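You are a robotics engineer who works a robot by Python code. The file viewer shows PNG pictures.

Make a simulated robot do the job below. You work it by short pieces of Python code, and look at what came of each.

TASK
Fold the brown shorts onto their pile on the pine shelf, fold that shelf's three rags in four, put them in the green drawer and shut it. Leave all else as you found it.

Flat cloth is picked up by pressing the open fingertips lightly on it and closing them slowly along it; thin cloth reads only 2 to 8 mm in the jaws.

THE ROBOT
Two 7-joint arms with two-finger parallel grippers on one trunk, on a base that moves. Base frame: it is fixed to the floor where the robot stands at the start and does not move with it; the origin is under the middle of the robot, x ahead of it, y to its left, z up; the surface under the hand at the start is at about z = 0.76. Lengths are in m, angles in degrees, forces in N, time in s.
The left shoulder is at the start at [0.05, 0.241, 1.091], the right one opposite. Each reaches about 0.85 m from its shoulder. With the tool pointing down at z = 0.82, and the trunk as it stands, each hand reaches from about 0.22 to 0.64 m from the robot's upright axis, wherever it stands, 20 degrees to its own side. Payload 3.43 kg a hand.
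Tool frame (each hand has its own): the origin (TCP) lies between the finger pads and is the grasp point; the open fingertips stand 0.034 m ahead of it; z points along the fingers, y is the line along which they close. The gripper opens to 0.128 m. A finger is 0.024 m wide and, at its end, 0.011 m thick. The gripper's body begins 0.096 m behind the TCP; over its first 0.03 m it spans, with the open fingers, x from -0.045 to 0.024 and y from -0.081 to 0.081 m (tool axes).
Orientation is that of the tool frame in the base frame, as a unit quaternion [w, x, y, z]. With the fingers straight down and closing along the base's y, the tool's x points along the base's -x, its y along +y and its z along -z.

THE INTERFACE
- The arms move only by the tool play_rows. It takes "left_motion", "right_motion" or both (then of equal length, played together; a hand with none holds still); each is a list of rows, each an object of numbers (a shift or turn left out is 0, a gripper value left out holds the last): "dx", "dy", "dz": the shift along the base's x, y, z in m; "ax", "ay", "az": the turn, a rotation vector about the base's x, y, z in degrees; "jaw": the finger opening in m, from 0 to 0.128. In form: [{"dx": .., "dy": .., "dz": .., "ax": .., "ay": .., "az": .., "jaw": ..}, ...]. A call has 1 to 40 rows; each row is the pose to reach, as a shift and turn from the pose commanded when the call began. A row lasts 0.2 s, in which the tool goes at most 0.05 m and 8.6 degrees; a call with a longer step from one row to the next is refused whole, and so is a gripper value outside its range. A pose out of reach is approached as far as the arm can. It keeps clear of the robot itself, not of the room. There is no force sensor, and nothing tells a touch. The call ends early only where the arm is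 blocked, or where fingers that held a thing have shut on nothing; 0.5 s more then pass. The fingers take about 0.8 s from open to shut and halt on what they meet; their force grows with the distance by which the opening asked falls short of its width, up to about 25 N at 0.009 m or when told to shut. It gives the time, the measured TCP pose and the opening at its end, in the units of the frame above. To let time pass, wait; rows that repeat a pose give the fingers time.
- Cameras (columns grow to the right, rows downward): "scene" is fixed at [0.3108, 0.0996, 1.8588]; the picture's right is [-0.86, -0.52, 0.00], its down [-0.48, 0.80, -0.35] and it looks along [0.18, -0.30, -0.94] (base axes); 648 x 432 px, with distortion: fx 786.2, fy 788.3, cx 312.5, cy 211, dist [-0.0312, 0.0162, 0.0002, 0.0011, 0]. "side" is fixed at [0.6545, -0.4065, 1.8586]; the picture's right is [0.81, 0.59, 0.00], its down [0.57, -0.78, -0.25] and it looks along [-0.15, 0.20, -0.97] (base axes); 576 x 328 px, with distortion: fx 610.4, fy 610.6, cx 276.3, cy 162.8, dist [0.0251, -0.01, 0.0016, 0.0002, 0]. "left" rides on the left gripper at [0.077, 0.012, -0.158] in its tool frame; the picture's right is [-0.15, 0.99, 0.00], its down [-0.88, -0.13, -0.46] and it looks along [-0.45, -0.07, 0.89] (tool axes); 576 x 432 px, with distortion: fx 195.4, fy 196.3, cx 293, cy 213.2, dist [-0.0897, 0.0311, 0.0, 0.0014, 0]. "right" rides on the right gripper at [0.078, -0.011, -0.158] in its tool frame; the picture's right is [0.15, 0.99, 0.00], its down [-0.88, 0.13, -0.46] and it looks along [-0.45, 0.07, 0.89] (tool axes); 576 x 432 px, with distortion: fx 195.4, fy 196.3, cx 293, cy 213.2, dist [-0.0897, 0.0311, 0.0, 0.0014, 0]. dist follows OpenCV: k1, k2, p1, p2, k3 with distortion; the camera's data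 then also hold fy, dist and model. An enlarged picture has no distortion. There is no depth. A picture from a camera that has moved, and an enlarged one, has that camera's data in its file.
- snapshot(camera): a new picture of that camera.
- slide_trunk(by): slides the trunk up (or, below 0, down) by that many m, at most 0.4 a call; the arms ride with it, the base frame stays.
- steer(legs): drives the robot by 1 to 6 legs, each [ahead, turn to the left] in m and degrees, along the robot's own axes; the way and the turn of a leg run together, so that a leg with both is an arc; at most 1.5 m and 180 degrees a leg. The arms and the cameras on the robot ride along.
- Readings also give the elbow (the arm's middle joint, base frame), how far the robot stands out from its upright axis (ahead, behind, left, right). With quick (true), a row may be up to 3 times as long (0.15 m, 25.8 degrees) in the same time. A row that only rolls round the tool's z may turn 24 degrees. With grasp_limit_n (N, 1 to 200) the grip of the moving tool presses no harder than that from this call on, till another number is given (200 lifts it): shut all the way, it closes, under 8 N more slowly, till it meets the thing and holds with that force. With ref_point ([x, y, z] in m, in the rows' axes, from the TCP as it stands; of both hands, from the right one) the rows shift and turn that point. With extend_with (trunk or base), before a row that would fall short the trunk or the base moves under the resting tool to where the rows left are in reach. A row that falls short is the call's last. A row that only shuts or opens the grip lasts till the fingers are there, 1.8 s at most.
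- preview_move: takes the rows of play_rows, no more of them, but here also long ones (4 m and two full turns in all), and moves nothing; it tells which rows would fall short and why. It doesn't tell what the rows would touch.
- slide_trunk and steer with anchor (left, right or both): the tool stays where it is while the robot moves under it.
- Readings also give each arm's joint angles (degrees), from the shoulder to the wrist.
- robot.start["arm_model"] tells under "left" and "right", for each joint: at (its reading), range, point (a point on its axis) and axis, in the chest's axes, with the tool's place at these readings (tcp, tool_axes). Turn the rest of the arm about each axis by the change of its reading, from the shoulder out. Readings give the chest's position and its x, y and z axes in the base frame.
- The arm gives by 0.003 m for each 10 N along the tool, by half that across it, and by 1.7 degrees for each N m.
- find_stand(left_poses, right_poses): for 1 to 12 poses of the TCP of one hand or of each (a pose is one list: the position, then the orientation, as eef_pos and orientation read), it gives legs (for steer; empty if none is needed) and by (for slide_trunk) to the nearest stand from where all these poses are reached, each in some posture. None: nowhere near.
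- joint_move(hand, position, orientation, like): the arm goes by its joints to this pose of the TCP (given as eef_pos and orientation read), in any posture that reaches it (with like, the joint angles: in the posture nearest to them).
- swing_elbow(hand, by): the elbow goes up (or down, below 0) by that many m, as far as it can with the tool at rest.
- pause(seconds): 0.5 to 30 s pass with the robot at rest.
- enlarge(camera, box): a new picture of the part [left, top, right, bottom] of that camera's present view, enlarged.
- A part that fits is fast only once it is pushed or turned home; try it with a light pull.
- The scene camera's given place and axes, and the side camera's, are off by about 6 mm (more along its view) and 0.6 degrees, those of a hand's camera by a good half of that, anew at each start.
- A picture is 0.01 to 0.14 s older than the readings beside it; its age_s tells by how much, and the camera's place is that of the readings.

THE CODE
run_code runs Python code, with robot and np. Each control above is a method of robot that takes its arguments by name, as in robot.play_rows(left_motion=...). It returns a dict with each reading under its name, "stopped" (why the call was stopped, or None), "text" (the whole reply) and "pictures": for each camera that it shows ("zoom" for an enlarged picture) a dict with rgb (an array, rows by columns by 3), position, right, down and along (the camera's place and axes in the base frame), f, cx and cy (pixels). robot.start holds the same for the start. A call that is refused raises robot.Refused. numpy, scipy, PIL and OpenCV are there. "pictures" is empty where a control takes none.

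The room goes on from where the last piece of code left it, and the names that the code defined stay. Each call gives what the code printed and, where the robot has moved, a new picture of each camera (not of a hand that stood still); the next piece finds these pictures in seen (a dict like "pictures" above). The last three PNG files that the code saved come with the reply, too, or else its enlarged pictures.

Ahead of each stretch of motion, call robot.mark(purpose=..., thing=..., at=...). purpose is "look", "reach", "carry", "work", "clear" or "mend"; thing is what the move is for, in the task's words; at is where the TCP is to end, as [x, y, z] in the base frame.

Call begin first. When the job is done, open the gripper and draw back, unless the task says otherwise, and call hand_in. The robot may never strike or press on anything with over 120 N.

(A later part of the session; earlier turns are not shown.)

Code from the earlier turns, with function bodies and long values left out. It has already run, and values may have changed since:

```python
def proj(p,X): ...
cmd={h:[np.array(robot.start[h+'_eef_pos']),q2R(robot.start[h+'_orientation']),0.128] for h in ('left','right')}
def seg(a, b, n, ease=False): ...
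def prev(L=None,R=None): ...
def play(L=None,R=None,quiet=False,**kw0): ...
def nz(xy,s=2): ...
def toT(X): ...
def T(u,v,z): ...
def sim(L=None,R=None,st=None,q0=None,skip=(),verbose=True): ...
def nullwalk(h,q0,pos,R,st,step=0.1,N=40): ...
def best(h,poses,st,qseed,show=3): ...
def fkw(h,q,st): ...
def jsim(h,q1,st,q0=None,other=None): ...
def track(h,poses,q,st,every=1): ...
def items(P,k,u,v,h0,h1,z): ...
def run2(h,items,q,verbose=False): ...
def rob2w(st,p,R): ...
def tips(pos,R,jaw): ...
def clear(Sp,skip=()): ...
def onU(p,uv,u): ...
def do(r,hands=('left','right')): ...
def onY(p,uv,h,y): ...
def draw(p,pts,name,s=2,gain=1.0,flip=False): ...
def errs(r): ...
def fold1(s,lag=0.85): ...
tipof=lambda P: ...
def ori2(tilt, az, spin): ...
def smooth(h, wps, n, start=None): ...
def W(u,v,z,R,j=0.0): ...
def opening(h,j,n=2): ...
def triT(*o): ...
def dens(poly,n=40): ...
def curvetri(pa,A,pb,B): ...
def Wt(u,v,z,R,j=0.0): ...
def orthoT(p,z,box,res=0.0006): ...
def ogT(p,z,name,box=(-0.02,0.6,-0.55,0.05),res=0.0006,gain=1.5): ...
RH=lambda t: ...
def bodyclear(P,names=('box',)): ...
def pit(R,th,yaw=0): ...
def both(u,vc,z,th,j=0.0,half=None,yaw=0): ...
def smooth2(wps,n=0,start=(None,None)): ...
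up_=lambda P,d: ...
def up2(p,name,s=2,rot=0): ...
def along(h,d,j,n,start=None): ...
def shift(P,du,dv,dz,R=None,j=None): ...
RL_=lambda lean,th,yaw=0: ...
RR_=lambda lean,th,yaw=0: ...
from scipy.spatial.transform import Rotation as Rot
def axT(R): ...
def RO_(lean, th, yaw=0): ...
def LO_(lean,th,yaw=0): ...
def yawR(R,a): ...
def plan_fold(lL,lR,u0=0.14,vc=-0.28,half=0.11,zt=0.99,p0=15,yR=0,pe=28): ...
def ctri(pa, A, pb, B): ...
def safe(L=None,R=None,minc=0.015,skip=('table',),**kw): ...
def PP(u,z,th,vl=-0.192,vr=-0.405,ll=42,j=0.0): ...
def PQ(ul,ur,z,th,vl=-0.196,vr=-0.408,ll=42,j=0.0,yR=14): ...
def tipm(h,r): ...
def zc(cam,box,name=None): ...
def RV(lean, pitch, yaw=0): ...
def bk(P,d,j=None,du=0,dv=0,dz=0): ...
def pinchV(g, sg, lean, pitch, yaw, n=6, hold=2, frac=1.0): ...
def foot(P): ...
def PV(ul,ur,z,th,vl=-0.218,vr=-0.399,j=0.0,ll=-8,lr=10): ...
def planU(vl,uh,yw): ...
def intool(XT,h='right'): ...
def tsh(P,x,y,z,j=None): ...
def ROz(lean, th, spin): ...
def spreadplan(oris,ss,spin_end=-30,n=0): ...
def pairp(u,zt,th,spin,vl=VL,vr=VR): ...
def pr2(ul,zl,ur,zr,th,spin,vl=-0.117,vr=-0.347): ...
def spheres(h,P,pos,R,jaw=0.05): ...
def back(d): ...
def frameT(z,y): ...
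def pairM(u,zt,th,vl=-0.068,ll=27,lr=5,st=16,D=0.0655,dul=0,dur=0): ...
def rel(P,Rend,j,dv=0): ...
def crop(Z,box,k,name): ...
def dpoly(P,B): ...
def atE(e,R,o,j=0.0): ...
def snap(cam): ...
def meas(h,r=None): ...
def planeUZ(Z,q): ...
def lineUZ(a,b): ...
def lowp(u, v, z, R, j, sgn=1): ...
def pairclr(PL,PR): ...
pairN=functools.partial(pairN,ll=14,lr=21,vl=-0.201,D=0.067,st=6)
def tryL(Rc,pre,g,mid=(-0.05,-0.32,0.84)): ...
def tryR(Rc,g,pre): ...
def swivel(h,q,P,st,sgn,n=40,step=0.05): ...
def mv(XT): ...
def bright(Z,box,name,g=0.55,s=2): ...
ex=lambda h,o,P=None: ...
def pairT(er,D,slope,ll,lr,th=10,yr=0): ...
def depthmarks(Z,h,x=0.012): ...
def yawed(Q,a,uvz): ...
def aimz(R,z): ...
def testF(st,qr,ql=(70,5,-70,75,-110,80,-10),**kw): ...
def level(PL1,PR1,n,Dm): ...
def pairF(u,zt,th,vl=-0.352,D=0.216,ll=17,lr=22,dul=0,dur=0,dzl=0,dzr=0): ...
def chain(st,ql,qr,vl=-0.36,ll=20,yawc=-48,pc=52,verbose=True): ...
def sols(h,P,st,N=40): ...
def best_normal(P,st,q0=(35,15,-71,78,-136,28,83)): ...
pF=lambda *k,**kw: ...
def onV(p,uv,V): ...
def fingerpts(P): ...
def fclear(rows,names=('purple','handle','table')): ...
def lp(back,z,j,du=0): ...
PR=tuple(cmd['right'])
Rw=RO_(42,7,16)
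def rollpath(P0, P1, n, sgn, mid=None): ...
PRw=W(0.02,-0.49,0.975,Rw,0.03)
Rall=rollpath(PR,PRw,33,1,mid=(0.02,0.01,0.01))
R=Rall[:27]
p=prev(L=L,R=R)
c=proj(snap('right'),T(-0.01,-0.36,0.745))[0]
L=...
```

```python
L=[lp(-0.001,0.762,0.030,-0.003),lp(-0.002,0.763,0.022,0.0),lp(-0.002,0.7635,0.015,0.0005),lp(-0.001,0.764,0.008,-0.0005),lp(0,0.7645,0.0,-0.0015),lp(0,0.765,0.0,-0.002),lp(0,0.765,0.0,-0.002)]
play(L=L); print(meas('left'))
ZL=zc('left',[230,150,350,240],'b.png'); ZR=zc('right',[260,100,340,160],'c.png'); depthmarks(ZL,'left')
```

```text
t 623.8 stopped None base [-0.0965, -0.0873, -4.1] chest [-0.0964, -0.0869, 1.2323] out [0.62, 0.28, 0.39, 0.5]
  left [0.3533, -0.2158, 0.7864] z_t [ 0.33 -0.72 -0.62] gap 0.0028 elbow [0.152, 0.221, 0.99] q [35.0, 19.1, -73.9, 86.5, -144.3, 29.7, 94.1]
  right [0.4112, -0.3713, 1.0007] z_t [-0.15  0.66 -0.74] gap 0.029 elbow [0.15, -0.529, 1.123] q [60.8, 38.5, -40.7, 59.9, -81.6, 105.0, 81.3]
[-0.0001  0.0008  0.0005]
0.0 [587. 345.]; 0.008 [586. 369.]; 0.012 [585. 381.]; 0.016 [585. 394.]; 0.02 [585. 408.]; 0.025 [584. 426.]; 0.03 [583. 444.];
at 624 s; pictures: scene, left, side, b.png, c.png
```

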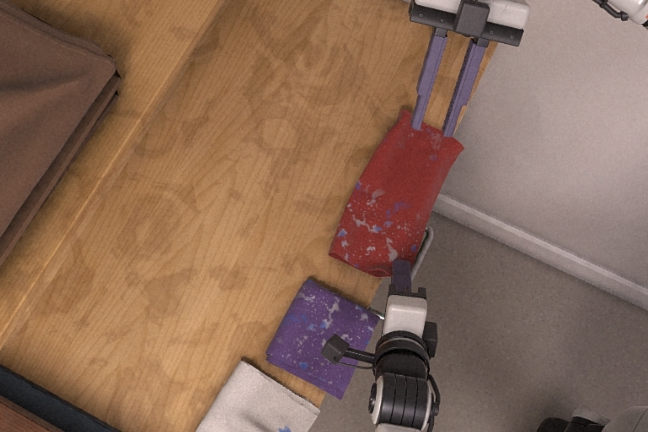

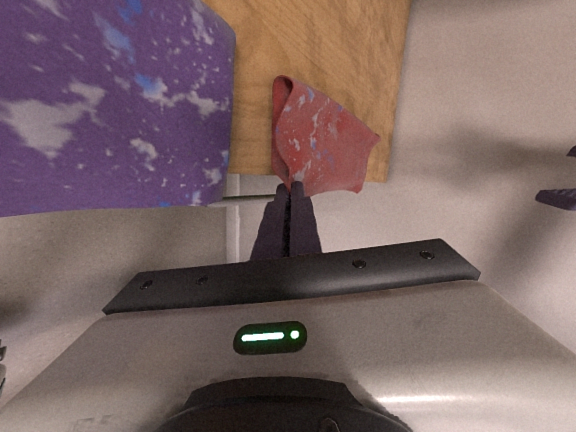

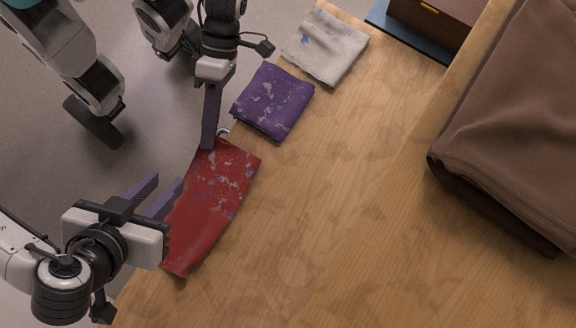

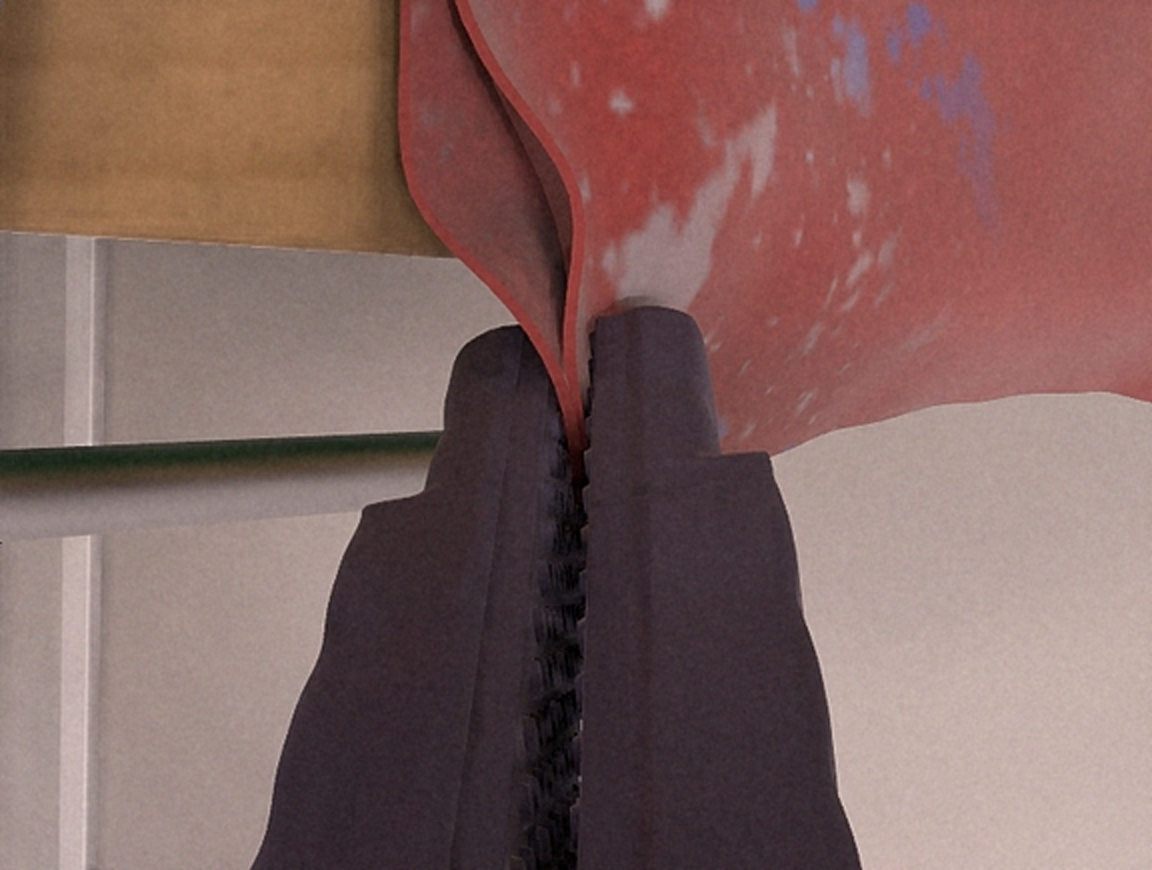

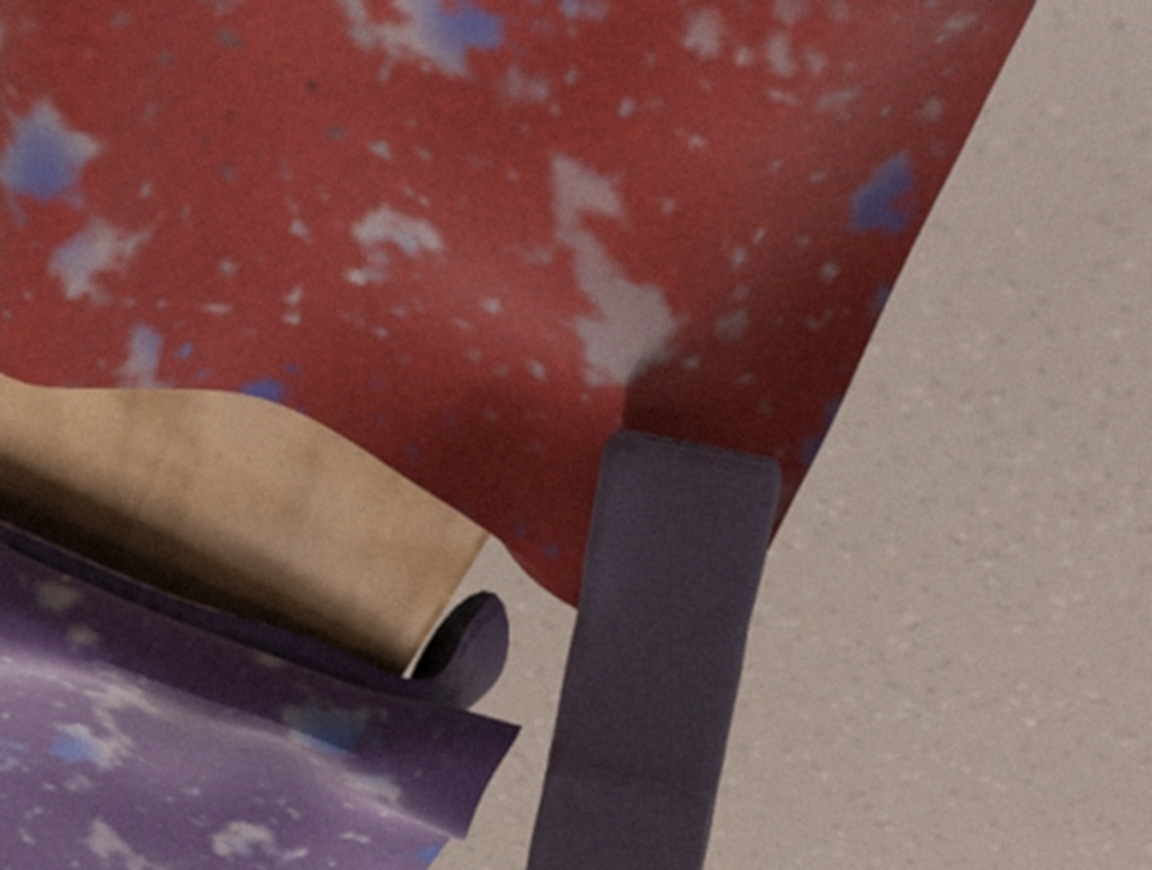

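```python
oL=np.array([0.012,0,-0.024])
P=tuple(cmd['left'])
H=atE((0.025,-0.35,1.08),RL_(-7,8),oL)
wps=[shift(P,0.004,-0.004,0.03),W(0.0,-0.395,0.86,LO_(0,40,-78)),W(0.012,-0.405,0.94,LO_(0,24,-100)),W(0.022,-0.39,1.01,LO_(0,10,-135)),H]
L=smooth('left',wps,0); print(len(L),axT(H[1]))
print(np.degrees((H[1]*P[1].inv()).magnitude()))
PRw2=W(0.03,-0.49,1.03,Rw,0.03)
R=seg(tuple(cmd['right']),PRw2,len(L),ease=True)
q,d=sim(L=L,R=R); p=prev(L=L,R=R)
```

```text
22 [[ 0.02 -0.99 -0.12]
 [-0.99  0.   -0.14]
 [ 0.14  0.12 -0.98]]
123.01132305087285
{'l.lim': (4.801, 16), 'l.purple': (0.043, 0), 'r.lim': (5.409, 21)} n 22
  q {'left': array([ 97., -12., -82.,  56., -98., 104., -15.]), 'right': array([ 68.,  37., -41.,  57., -81., 110.,  84.])}
every row is in reach
at 624 s; pictures: scene, side
```

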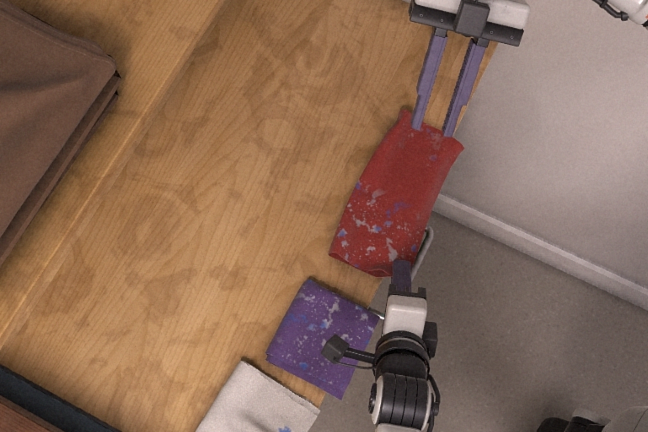

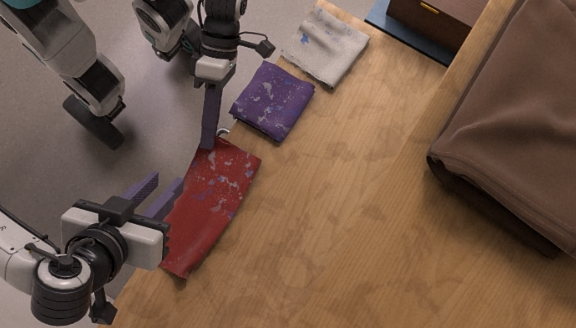

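```python
safe(L=L,R=R,minc=0.02)
robot.mark(purpose='mend',thing='red rag',at=H[0].tolist())
play(L=L,R=R)
ZL=zc('left',[190,90,400,248],'a.png'); ZR=zc('right',[150,60,450,285],'b.png')
c=proj(snap('side'),T(0.025,-0.38,0.98))[0]; ZD=zc('side',[c[0]-80,c[1]-60,c[0]+90,c[1]+60],'c.png')
```

```text
{'l.lim': (4.801, 16), 'l.purple': (0.043, 0), 'r.lim': (5.409, 21)} n 22
  q {'left': array([ 97., -12., -82.,  56., -98., 104., -15.]), 'right': array([ 68.,  37., -41.,  57., -81., 110.,  84.])}
t 628.8 stopped None base [-0.0965, -0.0872, -4.1] chest [-0.0964, -0.0868, 1.2323] out [0.63, 0.28, 0.3, 0.5]
  left [0.3991, -0.1976, 1.0921] z_t [ 0.13  0.13 -0.98] gap 0.0028 elbow [0.26, 0.048, 1.28] q [98.8, -11.6, -84.2, 55.9, -94.5, 102.9, -14.6]
  right [0.4208, -0.3707, 1.0557] z_t [-0.15  0.66 -0.74] gap 0.029 elbow [0.163, -0.531, 1.16] q [70.1, 39.0, -46.9, 57.4, -76.0, 106.9, 84.2]
at 630 s; pictures: scene, right, left, side, a.png, b.png, c.png
```

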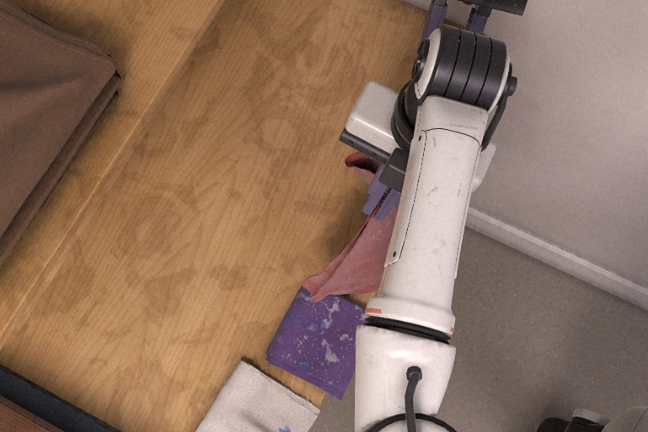

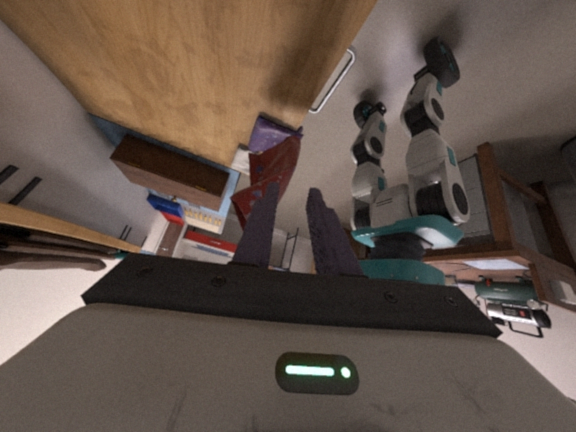

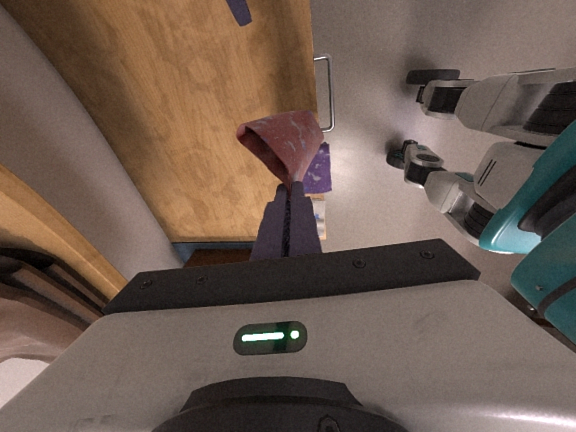

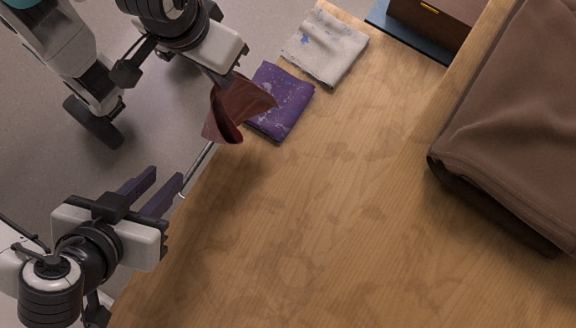

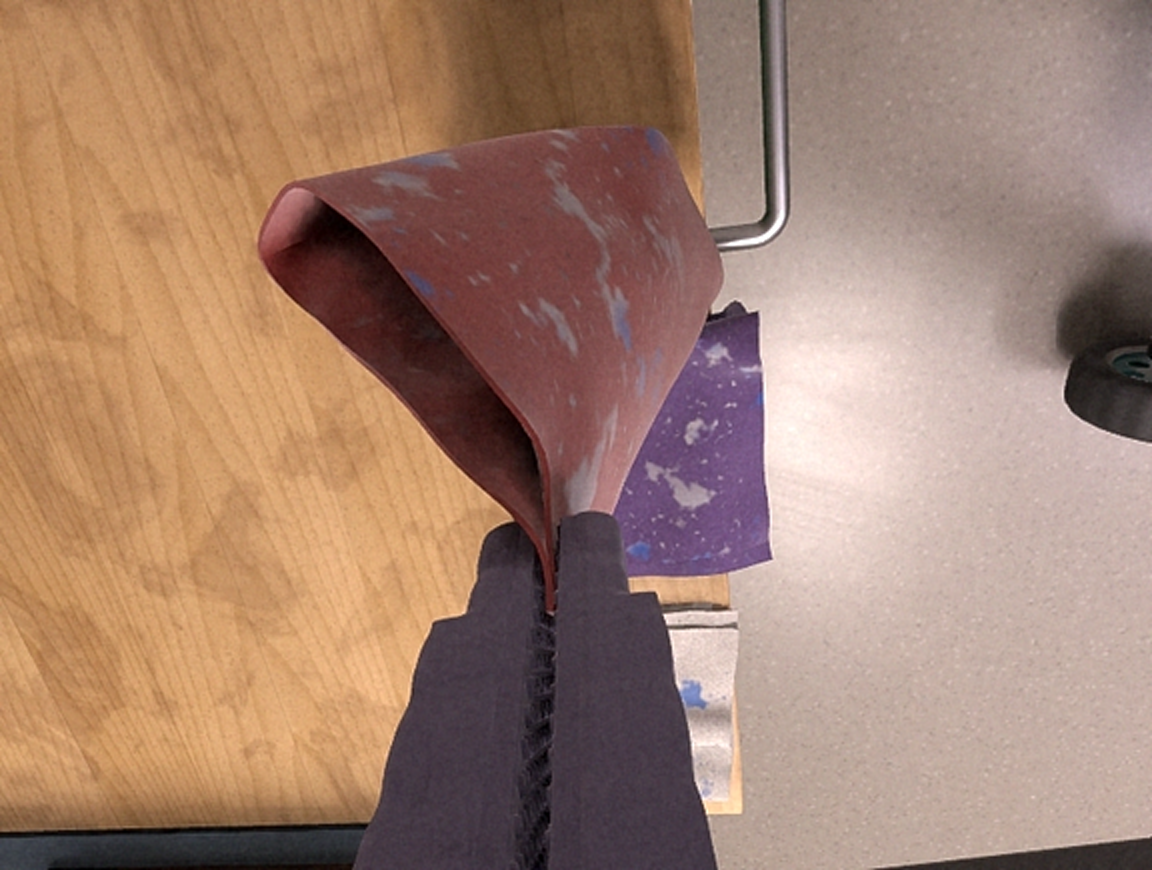

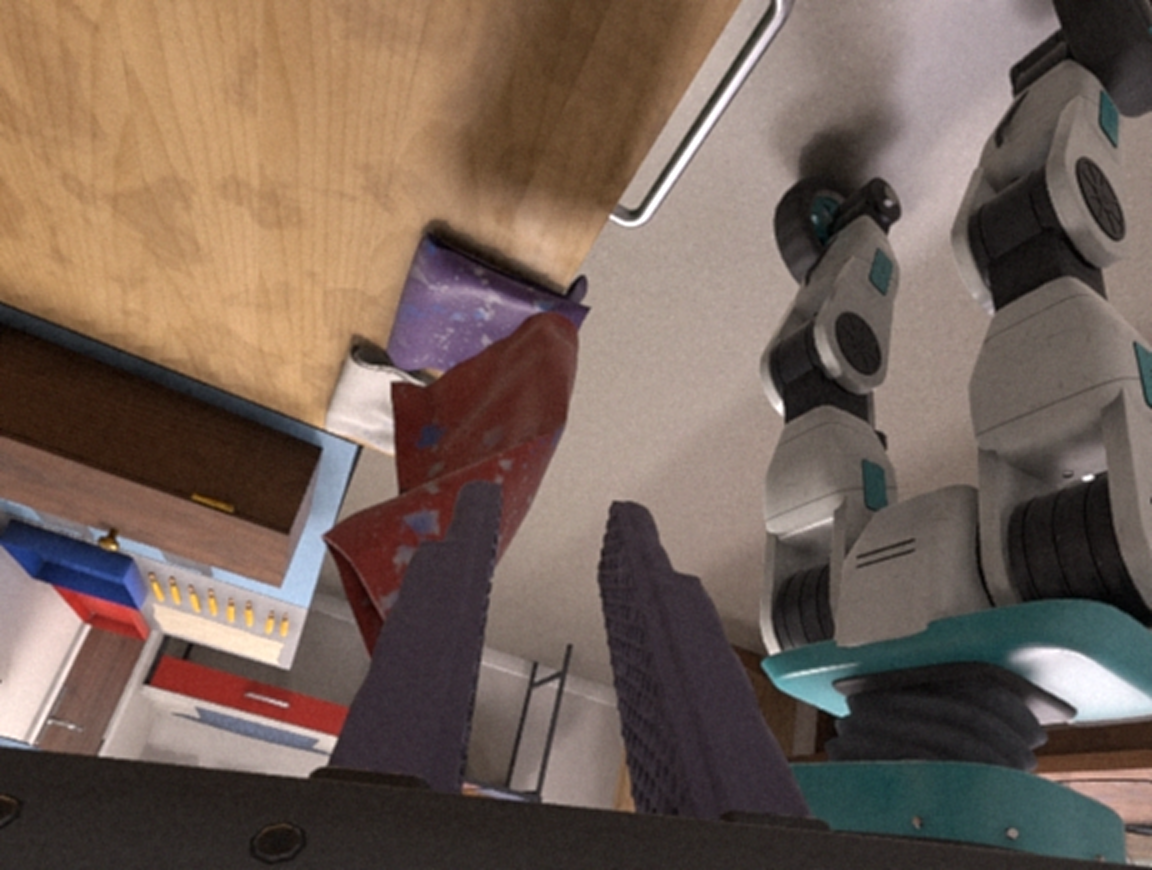

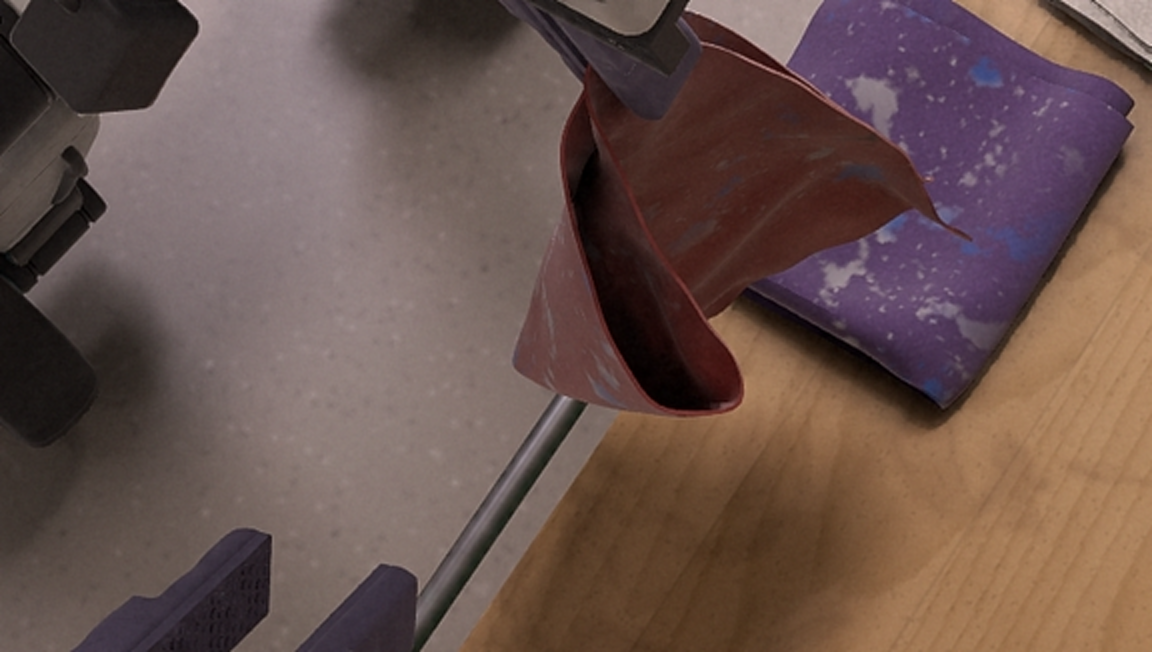

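```python
print('outer'); eo=ctri(ZL,[(548,480),(530,430),(490,385),(450,340),(410,290),(370,240),(330,205),(295,184)],ZD,[(585,90),(565,130),(561,160),(572,210),(600,300),(630,370),(670,412),(700,415),(725,411)])
print('inner'); ei=ctri(ZL,[(520,520),(480,488),(440,450),(395,398),(350,352),(300,305),(270,275),(260,245)],ZD,[(588,90),(610,160),(660,250),(710,325),(735,360),(743,390),(735,408)])
print('fold tip',triT((ZL,nz((275,205))),(ZR,nz((325,538)))))
print('spine',triT((ZL,nz((432,160))),(ZR,nz((420,522)))),triT((ZL,nz((655,138))),(ZD,nz((515,357)))))
print('bottom free corner',triT((ZR,nz((392,383))),(ZD,nz((972,238)))))
print(ex('left',oL))
```

```text
outer
(548, 480) [ 0.025 -0.366  1.077] 0.0
(530, 430) [ 0.028 -0.372  1.069] 0.0
(490, 385) [ 0.035 -0.379  1.063] 0.0001
(450, 340) [ 0.043 -0.386  1.056] 0.0001
(410, 290) [ 0.052 -0.392  1.044] 0.0
(370, 240) [ 0.065 -0.398  1.021] 0.0
(330, 205) [ 0.073 -0.403  1.019] 0.0027
(295, 184) [ 0.075 -0.407  1.03 ] 0.0046
inner
(520, 520) [ 0.031 -0.359  1.077] 0.0001
(480, 488) [ 0.038 -0.364  1.074] 0.0
(440, 450) [ 0.047 -0.368  1.064] 0.0
(395, 398) [ 0.059 -0.373  1.046] 0.0
(350, 352) [ 0.074 -0.377  1.025] 0.0
(300, 305) [ 0.086 -0.386  1.016] 0.0
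(270, 275) [ 0.088 -0.392  1.022] 0.0017
(260, 245) [ 0.089 -0.396  1.024] 0.0046
fold tip (array([ 0.087 , -0.4067,  1.0218]), array([0.0035, 0.0035]))
spine (array([ 0.0562, -0.4087,  1.0034]), array([0.0027, 0.0027])) (array([ 0.0097, -0.3982,  0.9464]), array([0.0025, 0.0025]))
bottom free corner (array([ 0.0889, -0.2689,  0.8573]), array([0.0018, 0.0018]))
[ 0.025 -0.35   1.08 ]
at 630 s; pictures: none, as the robot has not moved
```

```python
P=tuple(cmd['left']); e0=ex('left',oL)
a=-66; Rz=Rot.from_euler('z',a,degrees=True)
e1=np.array([0.035,-0.345,1.06])
H2=atE(e1,Rz*P[1],oL)
cp=e1+Rz.apply(np.array([0.067,-0.387,1.033])-e0); sp=Rz.apply([-0.71,0.04,-0.70]); nn=Rz.apply([0.381,0.86,-0.338]); ed=Rz.apply([0.61,-0.51,-0.61])
print(cp,sp,nn,ed,axT(cmd['right'][1]))
zt_=sp-0.1*ed+np.array([0.08,0,0]); zt_/=np.linalg.norm(zt_)
Rg=frameT(zt_,-nn); print(axT(Rg))
G=W(*(cp+0.02*zt_),Rg,0.045); pre=W(*(cp-0.055*zt_),Rg,0.045)
L=seg(P,H2,12,ease=True); R=seg(tuple(cmd['right']),pre,12,ease=True)
q,d=sim(L=L,R=R); q,d=sim(L=[H2]*5,R=seg(pre,G,5),q0=q); print(d['pair'],d['r.wallR'])
p=prev(L=L+[H2]*5,R=R+seg(pre,G,5))
```

```text
[ 0.0183 -0.3984  1.013 ] [-0.2522  0.6649 -0.7   ] [ 0.9406  0.0017 -0.338 ] [-0.2178 -0.7647 -0.61  ] [[ 0.28 -0.69 -0.66]
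 [-0.95 -0.27 -0.12]
 [-0.1   0.67 -0.74]]
[[-0.25 -0.66 -0.71]
 [-0.96  0.06  0.29]
 [-0.15  0.75 -0.65]]
{'r.lim': (7.753, 4)} n 12
  q {'left': array([ 95.,  -2., -84.,  67., -96.,  91., -78.]), 'right': array([ 70.,  35., -47.,  57., -69., 106., 119.])}
{'pair': (0.046, 4)} n 5
  q {'left': array([ 95.,  -2., -84.,  67., -96.,  91., -78.]), 'right': array([ 62.,  35., -48.,  68., -71.,  97., 123.])}
(0.046, 4) (0.088, 0)
every row is in reach
at 630 s; pictures: scene, side
```

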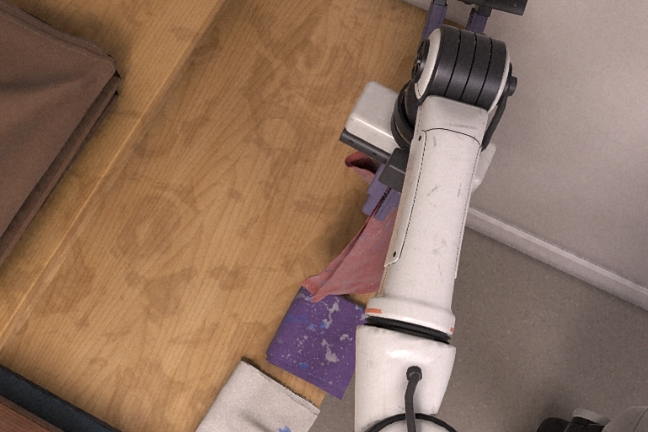

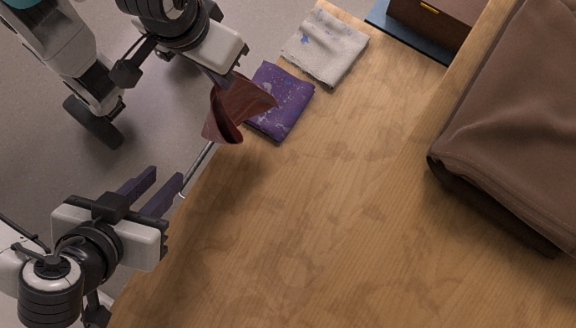

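```python
safe(L=L,R=R,minc=0.02)
robot.mark(purpose='mend',thing='red rag',at=G[0].tolist())
play(L=L,R=R)
ZL=zc('left',[150,70,390,250],'a.png'); ZR=zc('right',[190,110,400,268],'b.png')
c=proj(snap('side'),T(0.025,-0.39,1.01))[0]; ZD=zc('side',[c[0]-60,c[1]-45,c[0]+70,c[1]+45],'c.png')
```

```text
{'r.lim': (7.753, 4)} n 12
  q {'left': array([ 95.,  -2., -84.,  67., -96.,  91., -78.]), 'right': array([ 70.,  35., -47.,  57., -69., 106., 119.])}
t 633.2 stopped None base [-0.0965, -0.0873, -4.1] chest [-0.0964, -0.0869, 1.2323] out [0.64, 0.28, 0.29, 0.48]
  left [0.4187, -0.1958, 1.0718] z_t [ 0.17 -0.06 -0.98] gap 0.0028 elbow [0.275, 0.099, 1.265] q [95.7, -1.9, -84.3, 67.4, -95.5, 90.9, -78.1]
  right [0.416, -0.3232, 1.0707] z_t [-0.21  0.73 -0.64] gap 0.0448 elbow [0.174, -0.517, 1.156] q [70.0, 35.7, -47.7, 57.2, -69.1, 106.2, 118.6]
at 634 s; pictures: scene, right, left, side, a.png, b.png, c.png
```

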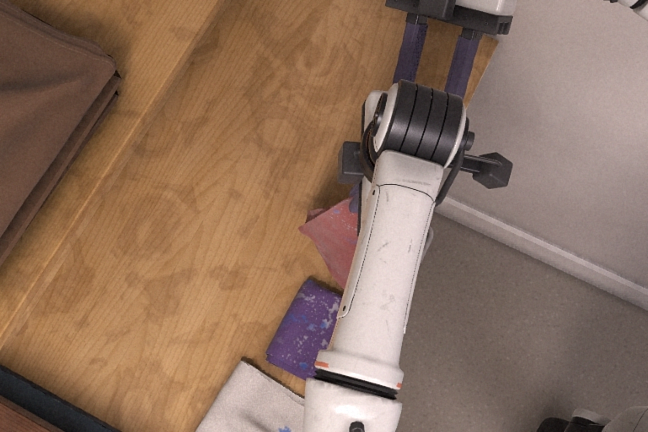

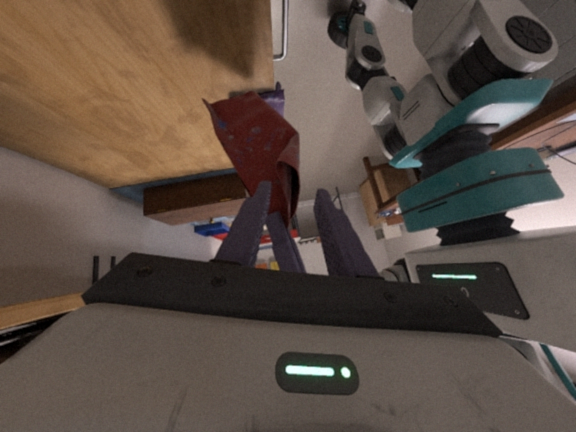

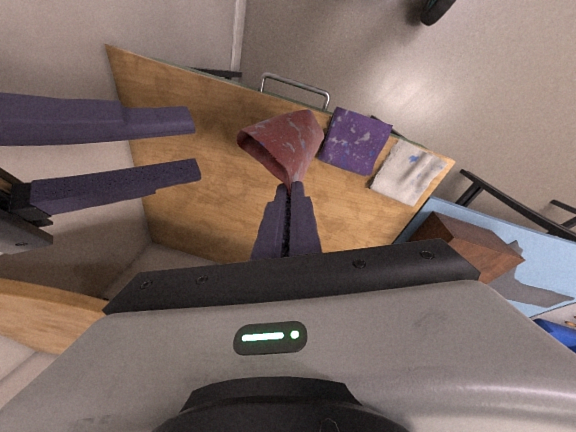

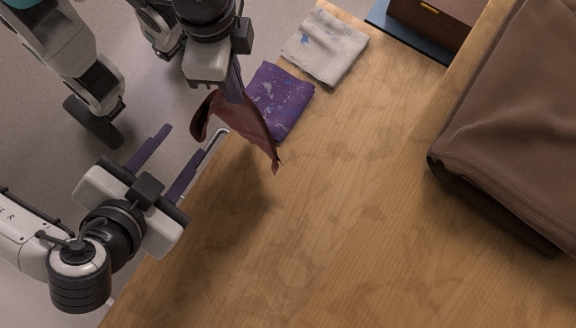

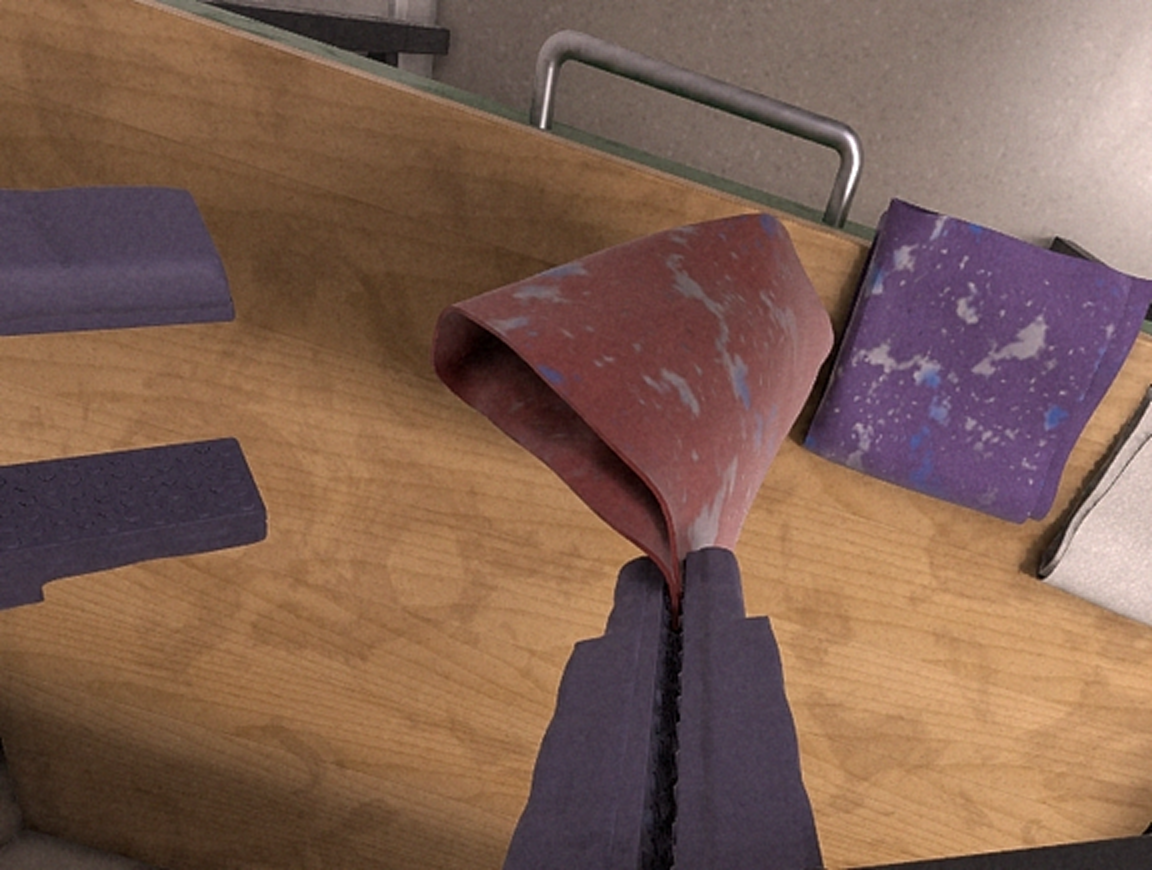

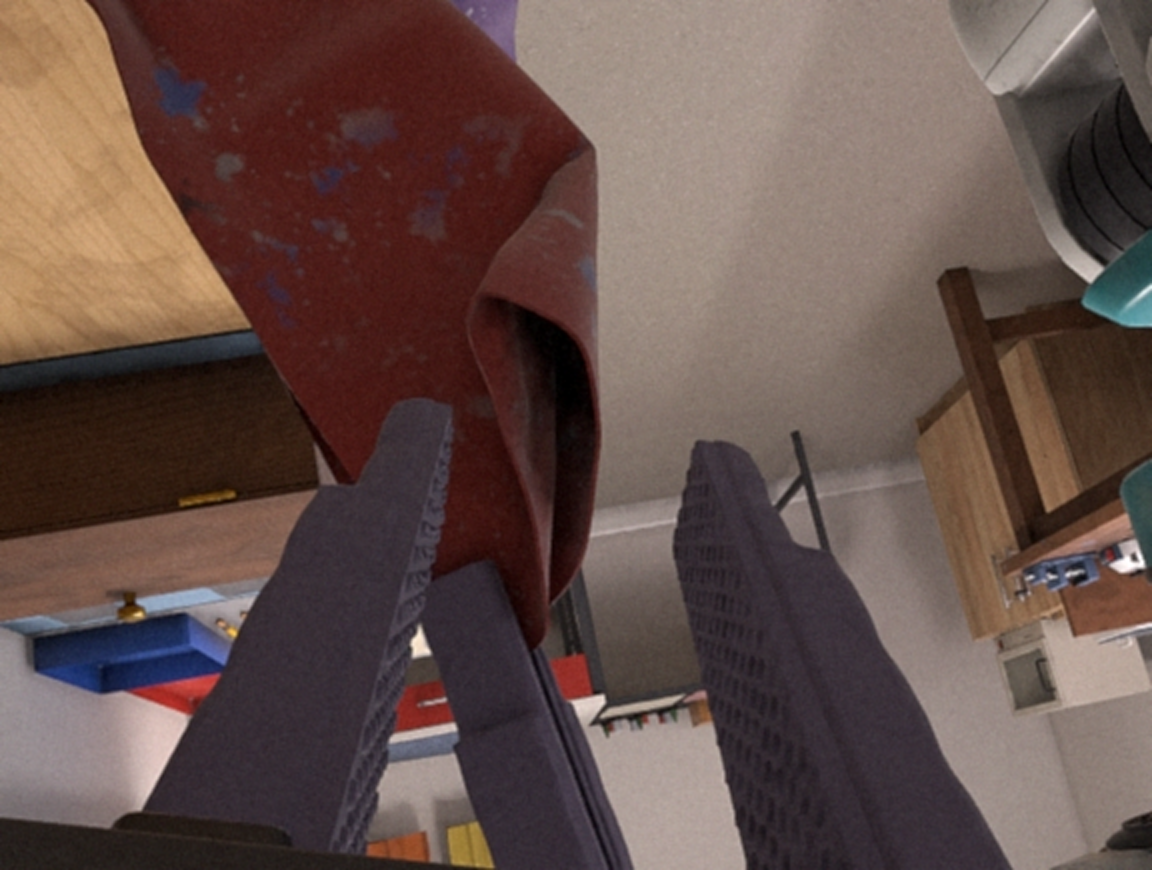

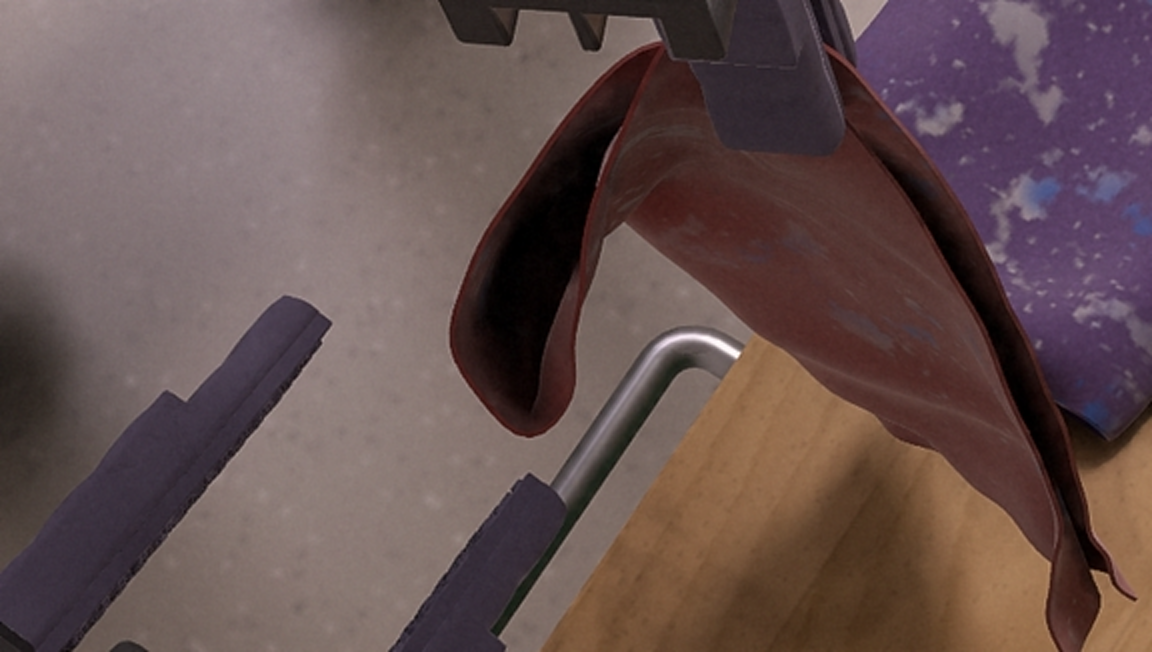

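```python
print('outer'); eo=ctri(ZR,[(590,530),(598,470),(598,410),(585,350),(560,322),(520,305),(490,296)],ZL,[(672,520),(655,490),(610,447),(560,395),(510,350),(475,320),(452,307),(440,315),(434,345)])
print('inner'); ei=ctri(ZR,[(540,550),(525,490),(505,430),(485,380),(472,335),(475,305)],ZL,[(655,562),(610,525),(560,480),(510,440),(470,410),(442,380),(434,350),(438,320)])
for X,_ in eo+ei: print(intool(X),end=' ')
```

```text
outer
(590, 530) [ 0.014 -0.371  1.04 ] 0.0001
(598, 470) [ 0.01  -0.386  1.028] 0.0001
(598, 410) [ 0.009 -0.399  1.018] 0.0
(585, 350) [ 0.011 -0.408  1.005] 0.0
(560, 322) [ 0.015 -0.407  0.996] 0.0
(520, 305) [ 0.023 -0.4    0.986] 0.0
(490, 296) [ 0.03  -0.393  0.979] 0.0001
inner
(540, 550) [ 0.028 -0.371  1.043] 0.0
(525, 490) [ 0.03  -0.382  1.029] 0.0
(505, 430) [ 0.032 -0.392  1.016] 0.0
(485, 380) [ 0.035 -0.399  1.005] 0.0
(472, 335) [ 0.037 -0.407  0.997] 0.0
(475, 305) [ 0.035 -0.414  0.993] 0.0
[-0.0358  0.0136  0.0589] [-0.0172  0.0127  0.0555] [-0.0005  0.01    0.0531] [0.0135 0.0046 0.0542] [ 0.018  -0.0021  0.0599] [ 0.0183 -0.0122  0.0705] [ 0.0175 -0.0203  0.0793] [-0.0415  0.001   0.0549] [-0.0249 -0.0051  0.0548] [-0.0097 -0.012   0.0553] [ 0.0019 -0.0185  0.0569] [ 0.0127 -0.0228  0.0563] [ 0.0206 -0.0227  0.0535]
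at 634 s; pictures: none, as the robot has not moved
```

```python
P=tuple(cmd['right'])
Rg2=P[1]*Rot.from_euler('y',-11,degrees=True)*Rot.from_euler('z',-10,degrees=True)
edge=tipof(P)+P[1].apply([-0.003,-0.004,0.055])
tipG=edge+Rg2.apply([0,0,0.021])
G=(tipG-Rg2.apply([0,0,0.034]),Rg2,0.042); pre=(G[0]-Rg2.apply([0,0,0.04]),Rg2,0.045)
print(axT(Rg2)); print([ (Rg2.inv().apply(T(*X)-tipG)).round(3).tolist() for X,_ in eo+ei])
R=smooth('right',[pre,G],6)
safe(R=R,minc=0.02)
p=prev(R=R); assert 'every row is in reach' in p['text']
play(R=R)
ZL=zc('left',[190,100,350,220],'a.png'); ZR=zc('right',[220,130,370,243],'b.png')
for PP in pairN(0.0,1.0,10): print(toT(tipof(PP)).round(3),axT(PP[1]).tolist())
```

```text
[[-0.11 -0.51 -0.85]
 [-0.99 -0.03  0.14]
 [-0.1   0.86 -0.5 ]]
[[-0.034, 0.012, -0.011], [-0.017, 0.014, -0.018], [-0.0, 0.014, -0.023], [0.014, 0.011, -0.025], [0.021, 0.006, -0.02], [0.025, -0.004, -0.01], [0.027, -0.012, -0.001], [-0.038, -0.002, -0.014], [-0.021, -0.005, -0.017], [-0.005, -0.009, -0.019], [0.008, -0.013, -0.02], [0.019, -0.016, -0.023], [0.026, -0.014, -0.027]]
{'pair': (0.038, 5)} n 6
  q {'left': array([ 96.,  -2., -84.,  67., -96.,  91., -78.]), 'right': array([ 56.,  35., -43.,  66., -65.,  94., 108.])}
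every row is in reach
t 636.1 stopped None base [-0.0965, -0.0873, -4.1] chest [-0.0964, -0.0869, 1.2323] out [0.61, 0.28, 0.29, 0.48]
  left [0.4187, -0.1961, 1.0718] z_t [ 0.17 -0.06 -0.98] gap 0.0028 elbow [0.275, 0.099, 1.265] q [95.7, -1.9, -84.3, 67.3, -95.5, 90.9, -78.1]
  right [0.4041, -0.2673, 1.0209] z_t [-0.16  0.85 -0.5 ] gap 0.0416 elbow [0.148, -0.516, 1.1] q [56.2, 35.8, -43.5, 66.4, -64.8, 93.4, 108.7]
[ 0.003 -0.195  0.974] [[-0.03, -0.97, 0.24], [-0.99, -0.0, -0.12], [0.12, -0.24, -0.96]]
[ 0.004 -0.249  0.983] [[0.08, -0.93, -0.35], [-0.97, 0.0, -0.22], [0.21, 0.36, -0.91]]
at 636 s; pictures: scene, right, side, a.png, b.png
```

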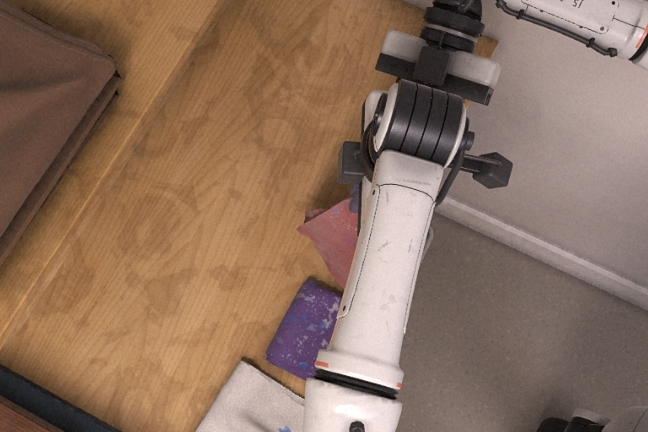

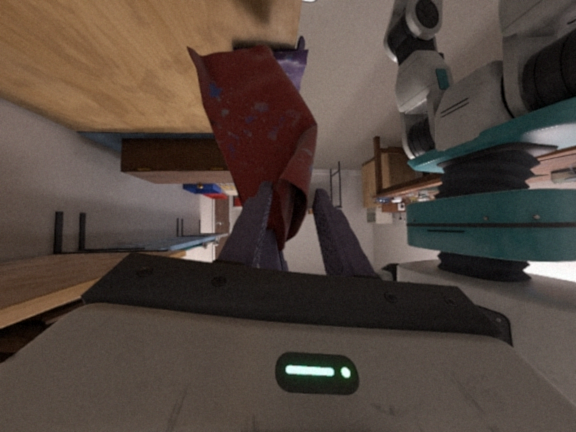

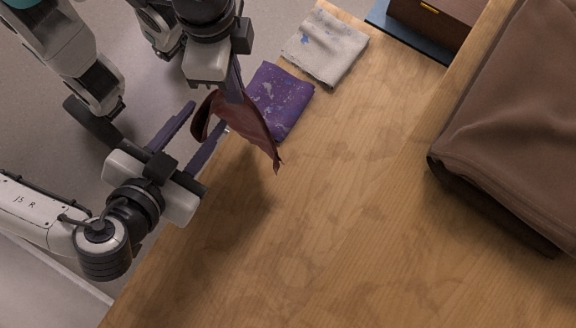

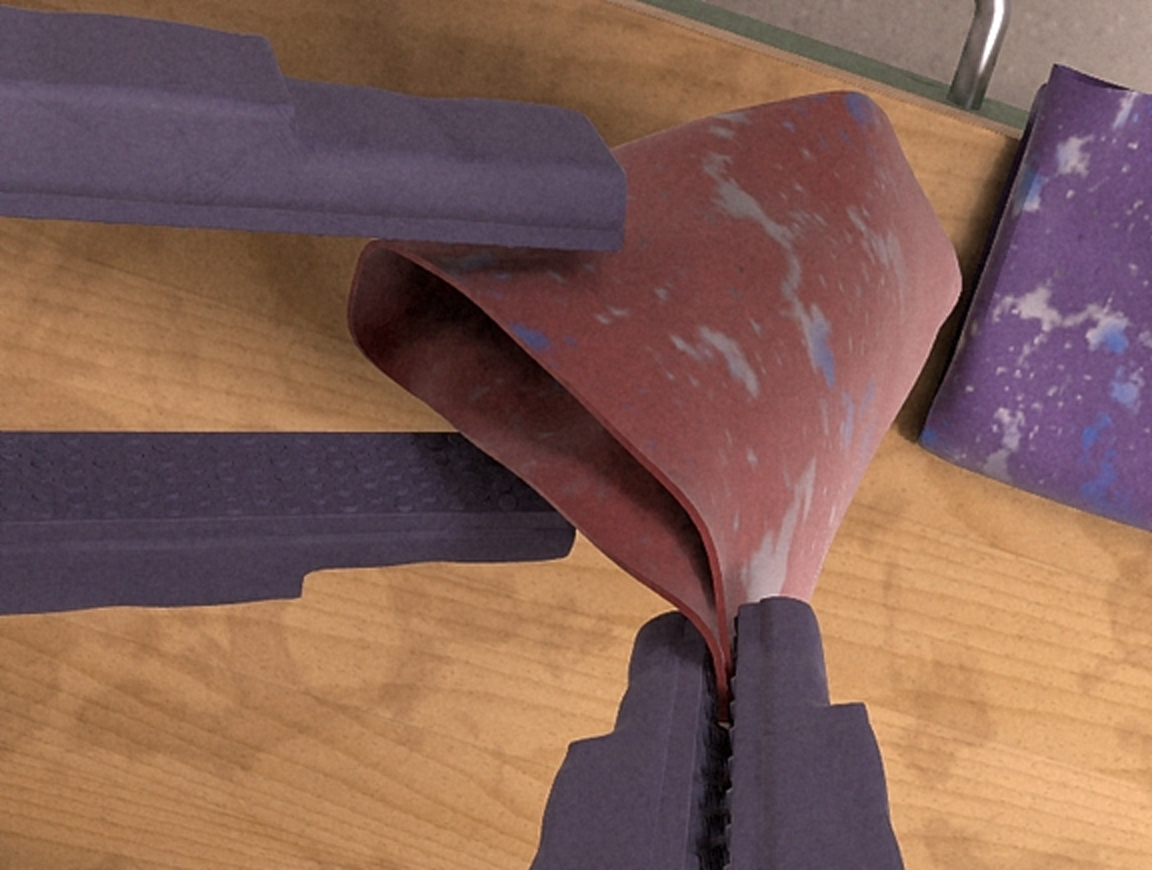

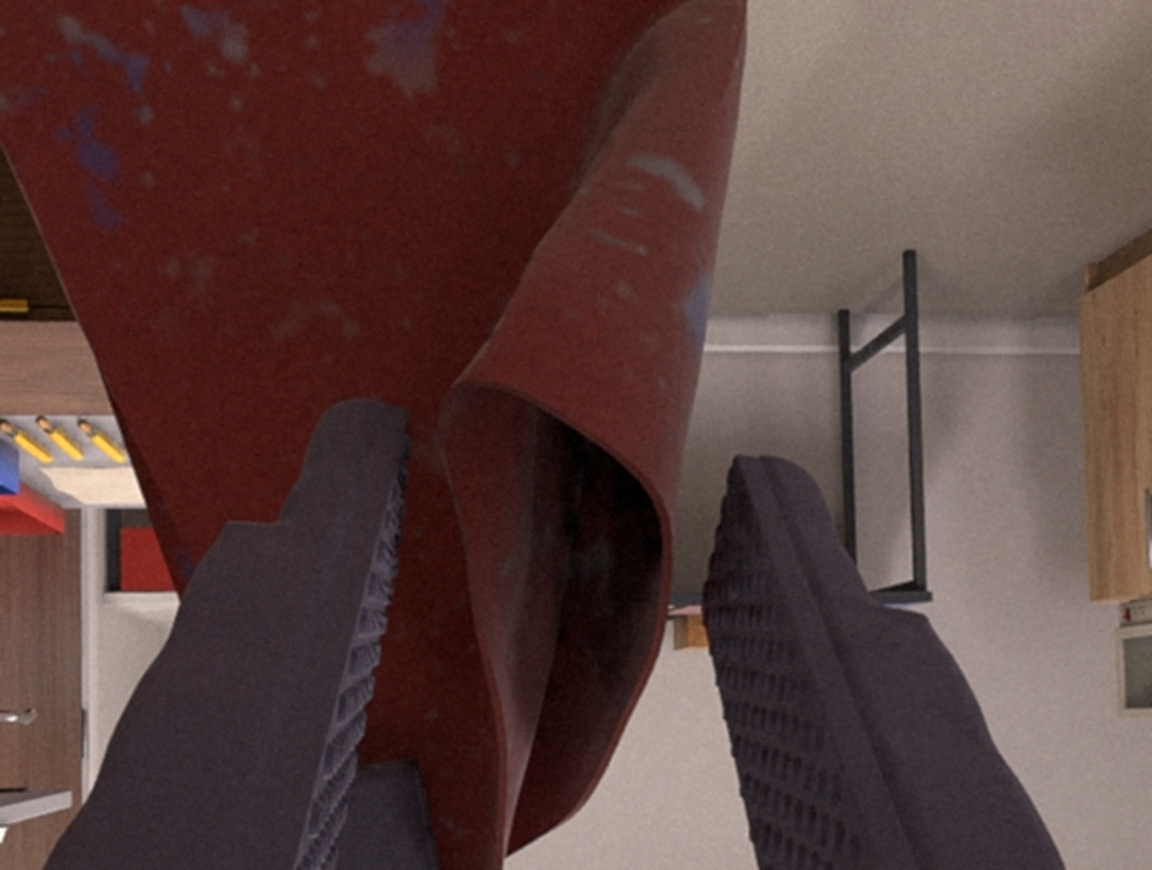

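```python
P=tuple(cmd['right']); G2=(P[0]+P[1].apply([0.001,0,0.002]),P[1],0.0)
R=[(G2[0],G2[1],j) for j in (0.032,0.022,0.013,0.005,0.0,0.0)]
play(R=R)
ZL=zc('left',[190,100,350,220],'a.png'); ZR=zc('right',[220,130,370,243],'b.png'); depthmarks(ZL,'right',x=-0.012); depthmarks(ZR,'right')
```

```text
t 638.0 stopped None base [-0.0965, -0.0873, -4.1] chest [-0.0964, -0.0869, 1.2323] out [0.61, 0.28, 0.29, 0.48]
  left [0.4187, -0.196, 1.0718] z_t [ 0.17 -0.06 -0.98] gap 0.0028 elbow [0.275, 0.099, 1.265] q [95.7, -1.9, -84.3, 67.3, -95.5, 90.9, -78.1]
  right [0.4036, -0.2663, 1.0189] z_t [-0.16  0.85 -0.5 ] gap 0.0028 elbow [0.148, -0.516, 1.099] q [56.0, 35.7, -43.6, 66.5, -64.8, 93.2, 108.6]
0.0 [628. 412.]; 0.008 [579. 412.]; 0.012 [555. 412.]; 0.016 [530. 412.]; 0.02 [504. 411.]; 0.025 [472. 411.]; 0.03 [439. 411.]; 
0.0 [562. 438.]; 0.008 [562. 458.]; 0.012 [562. 469.]; 0.016 [562. 480.]; 0.02 [562. 491.]; 0.025 [562. 506.]; 0.03 [562. 522.];
at 638 s; pictures: scene, right, side, a.png, b.png
```

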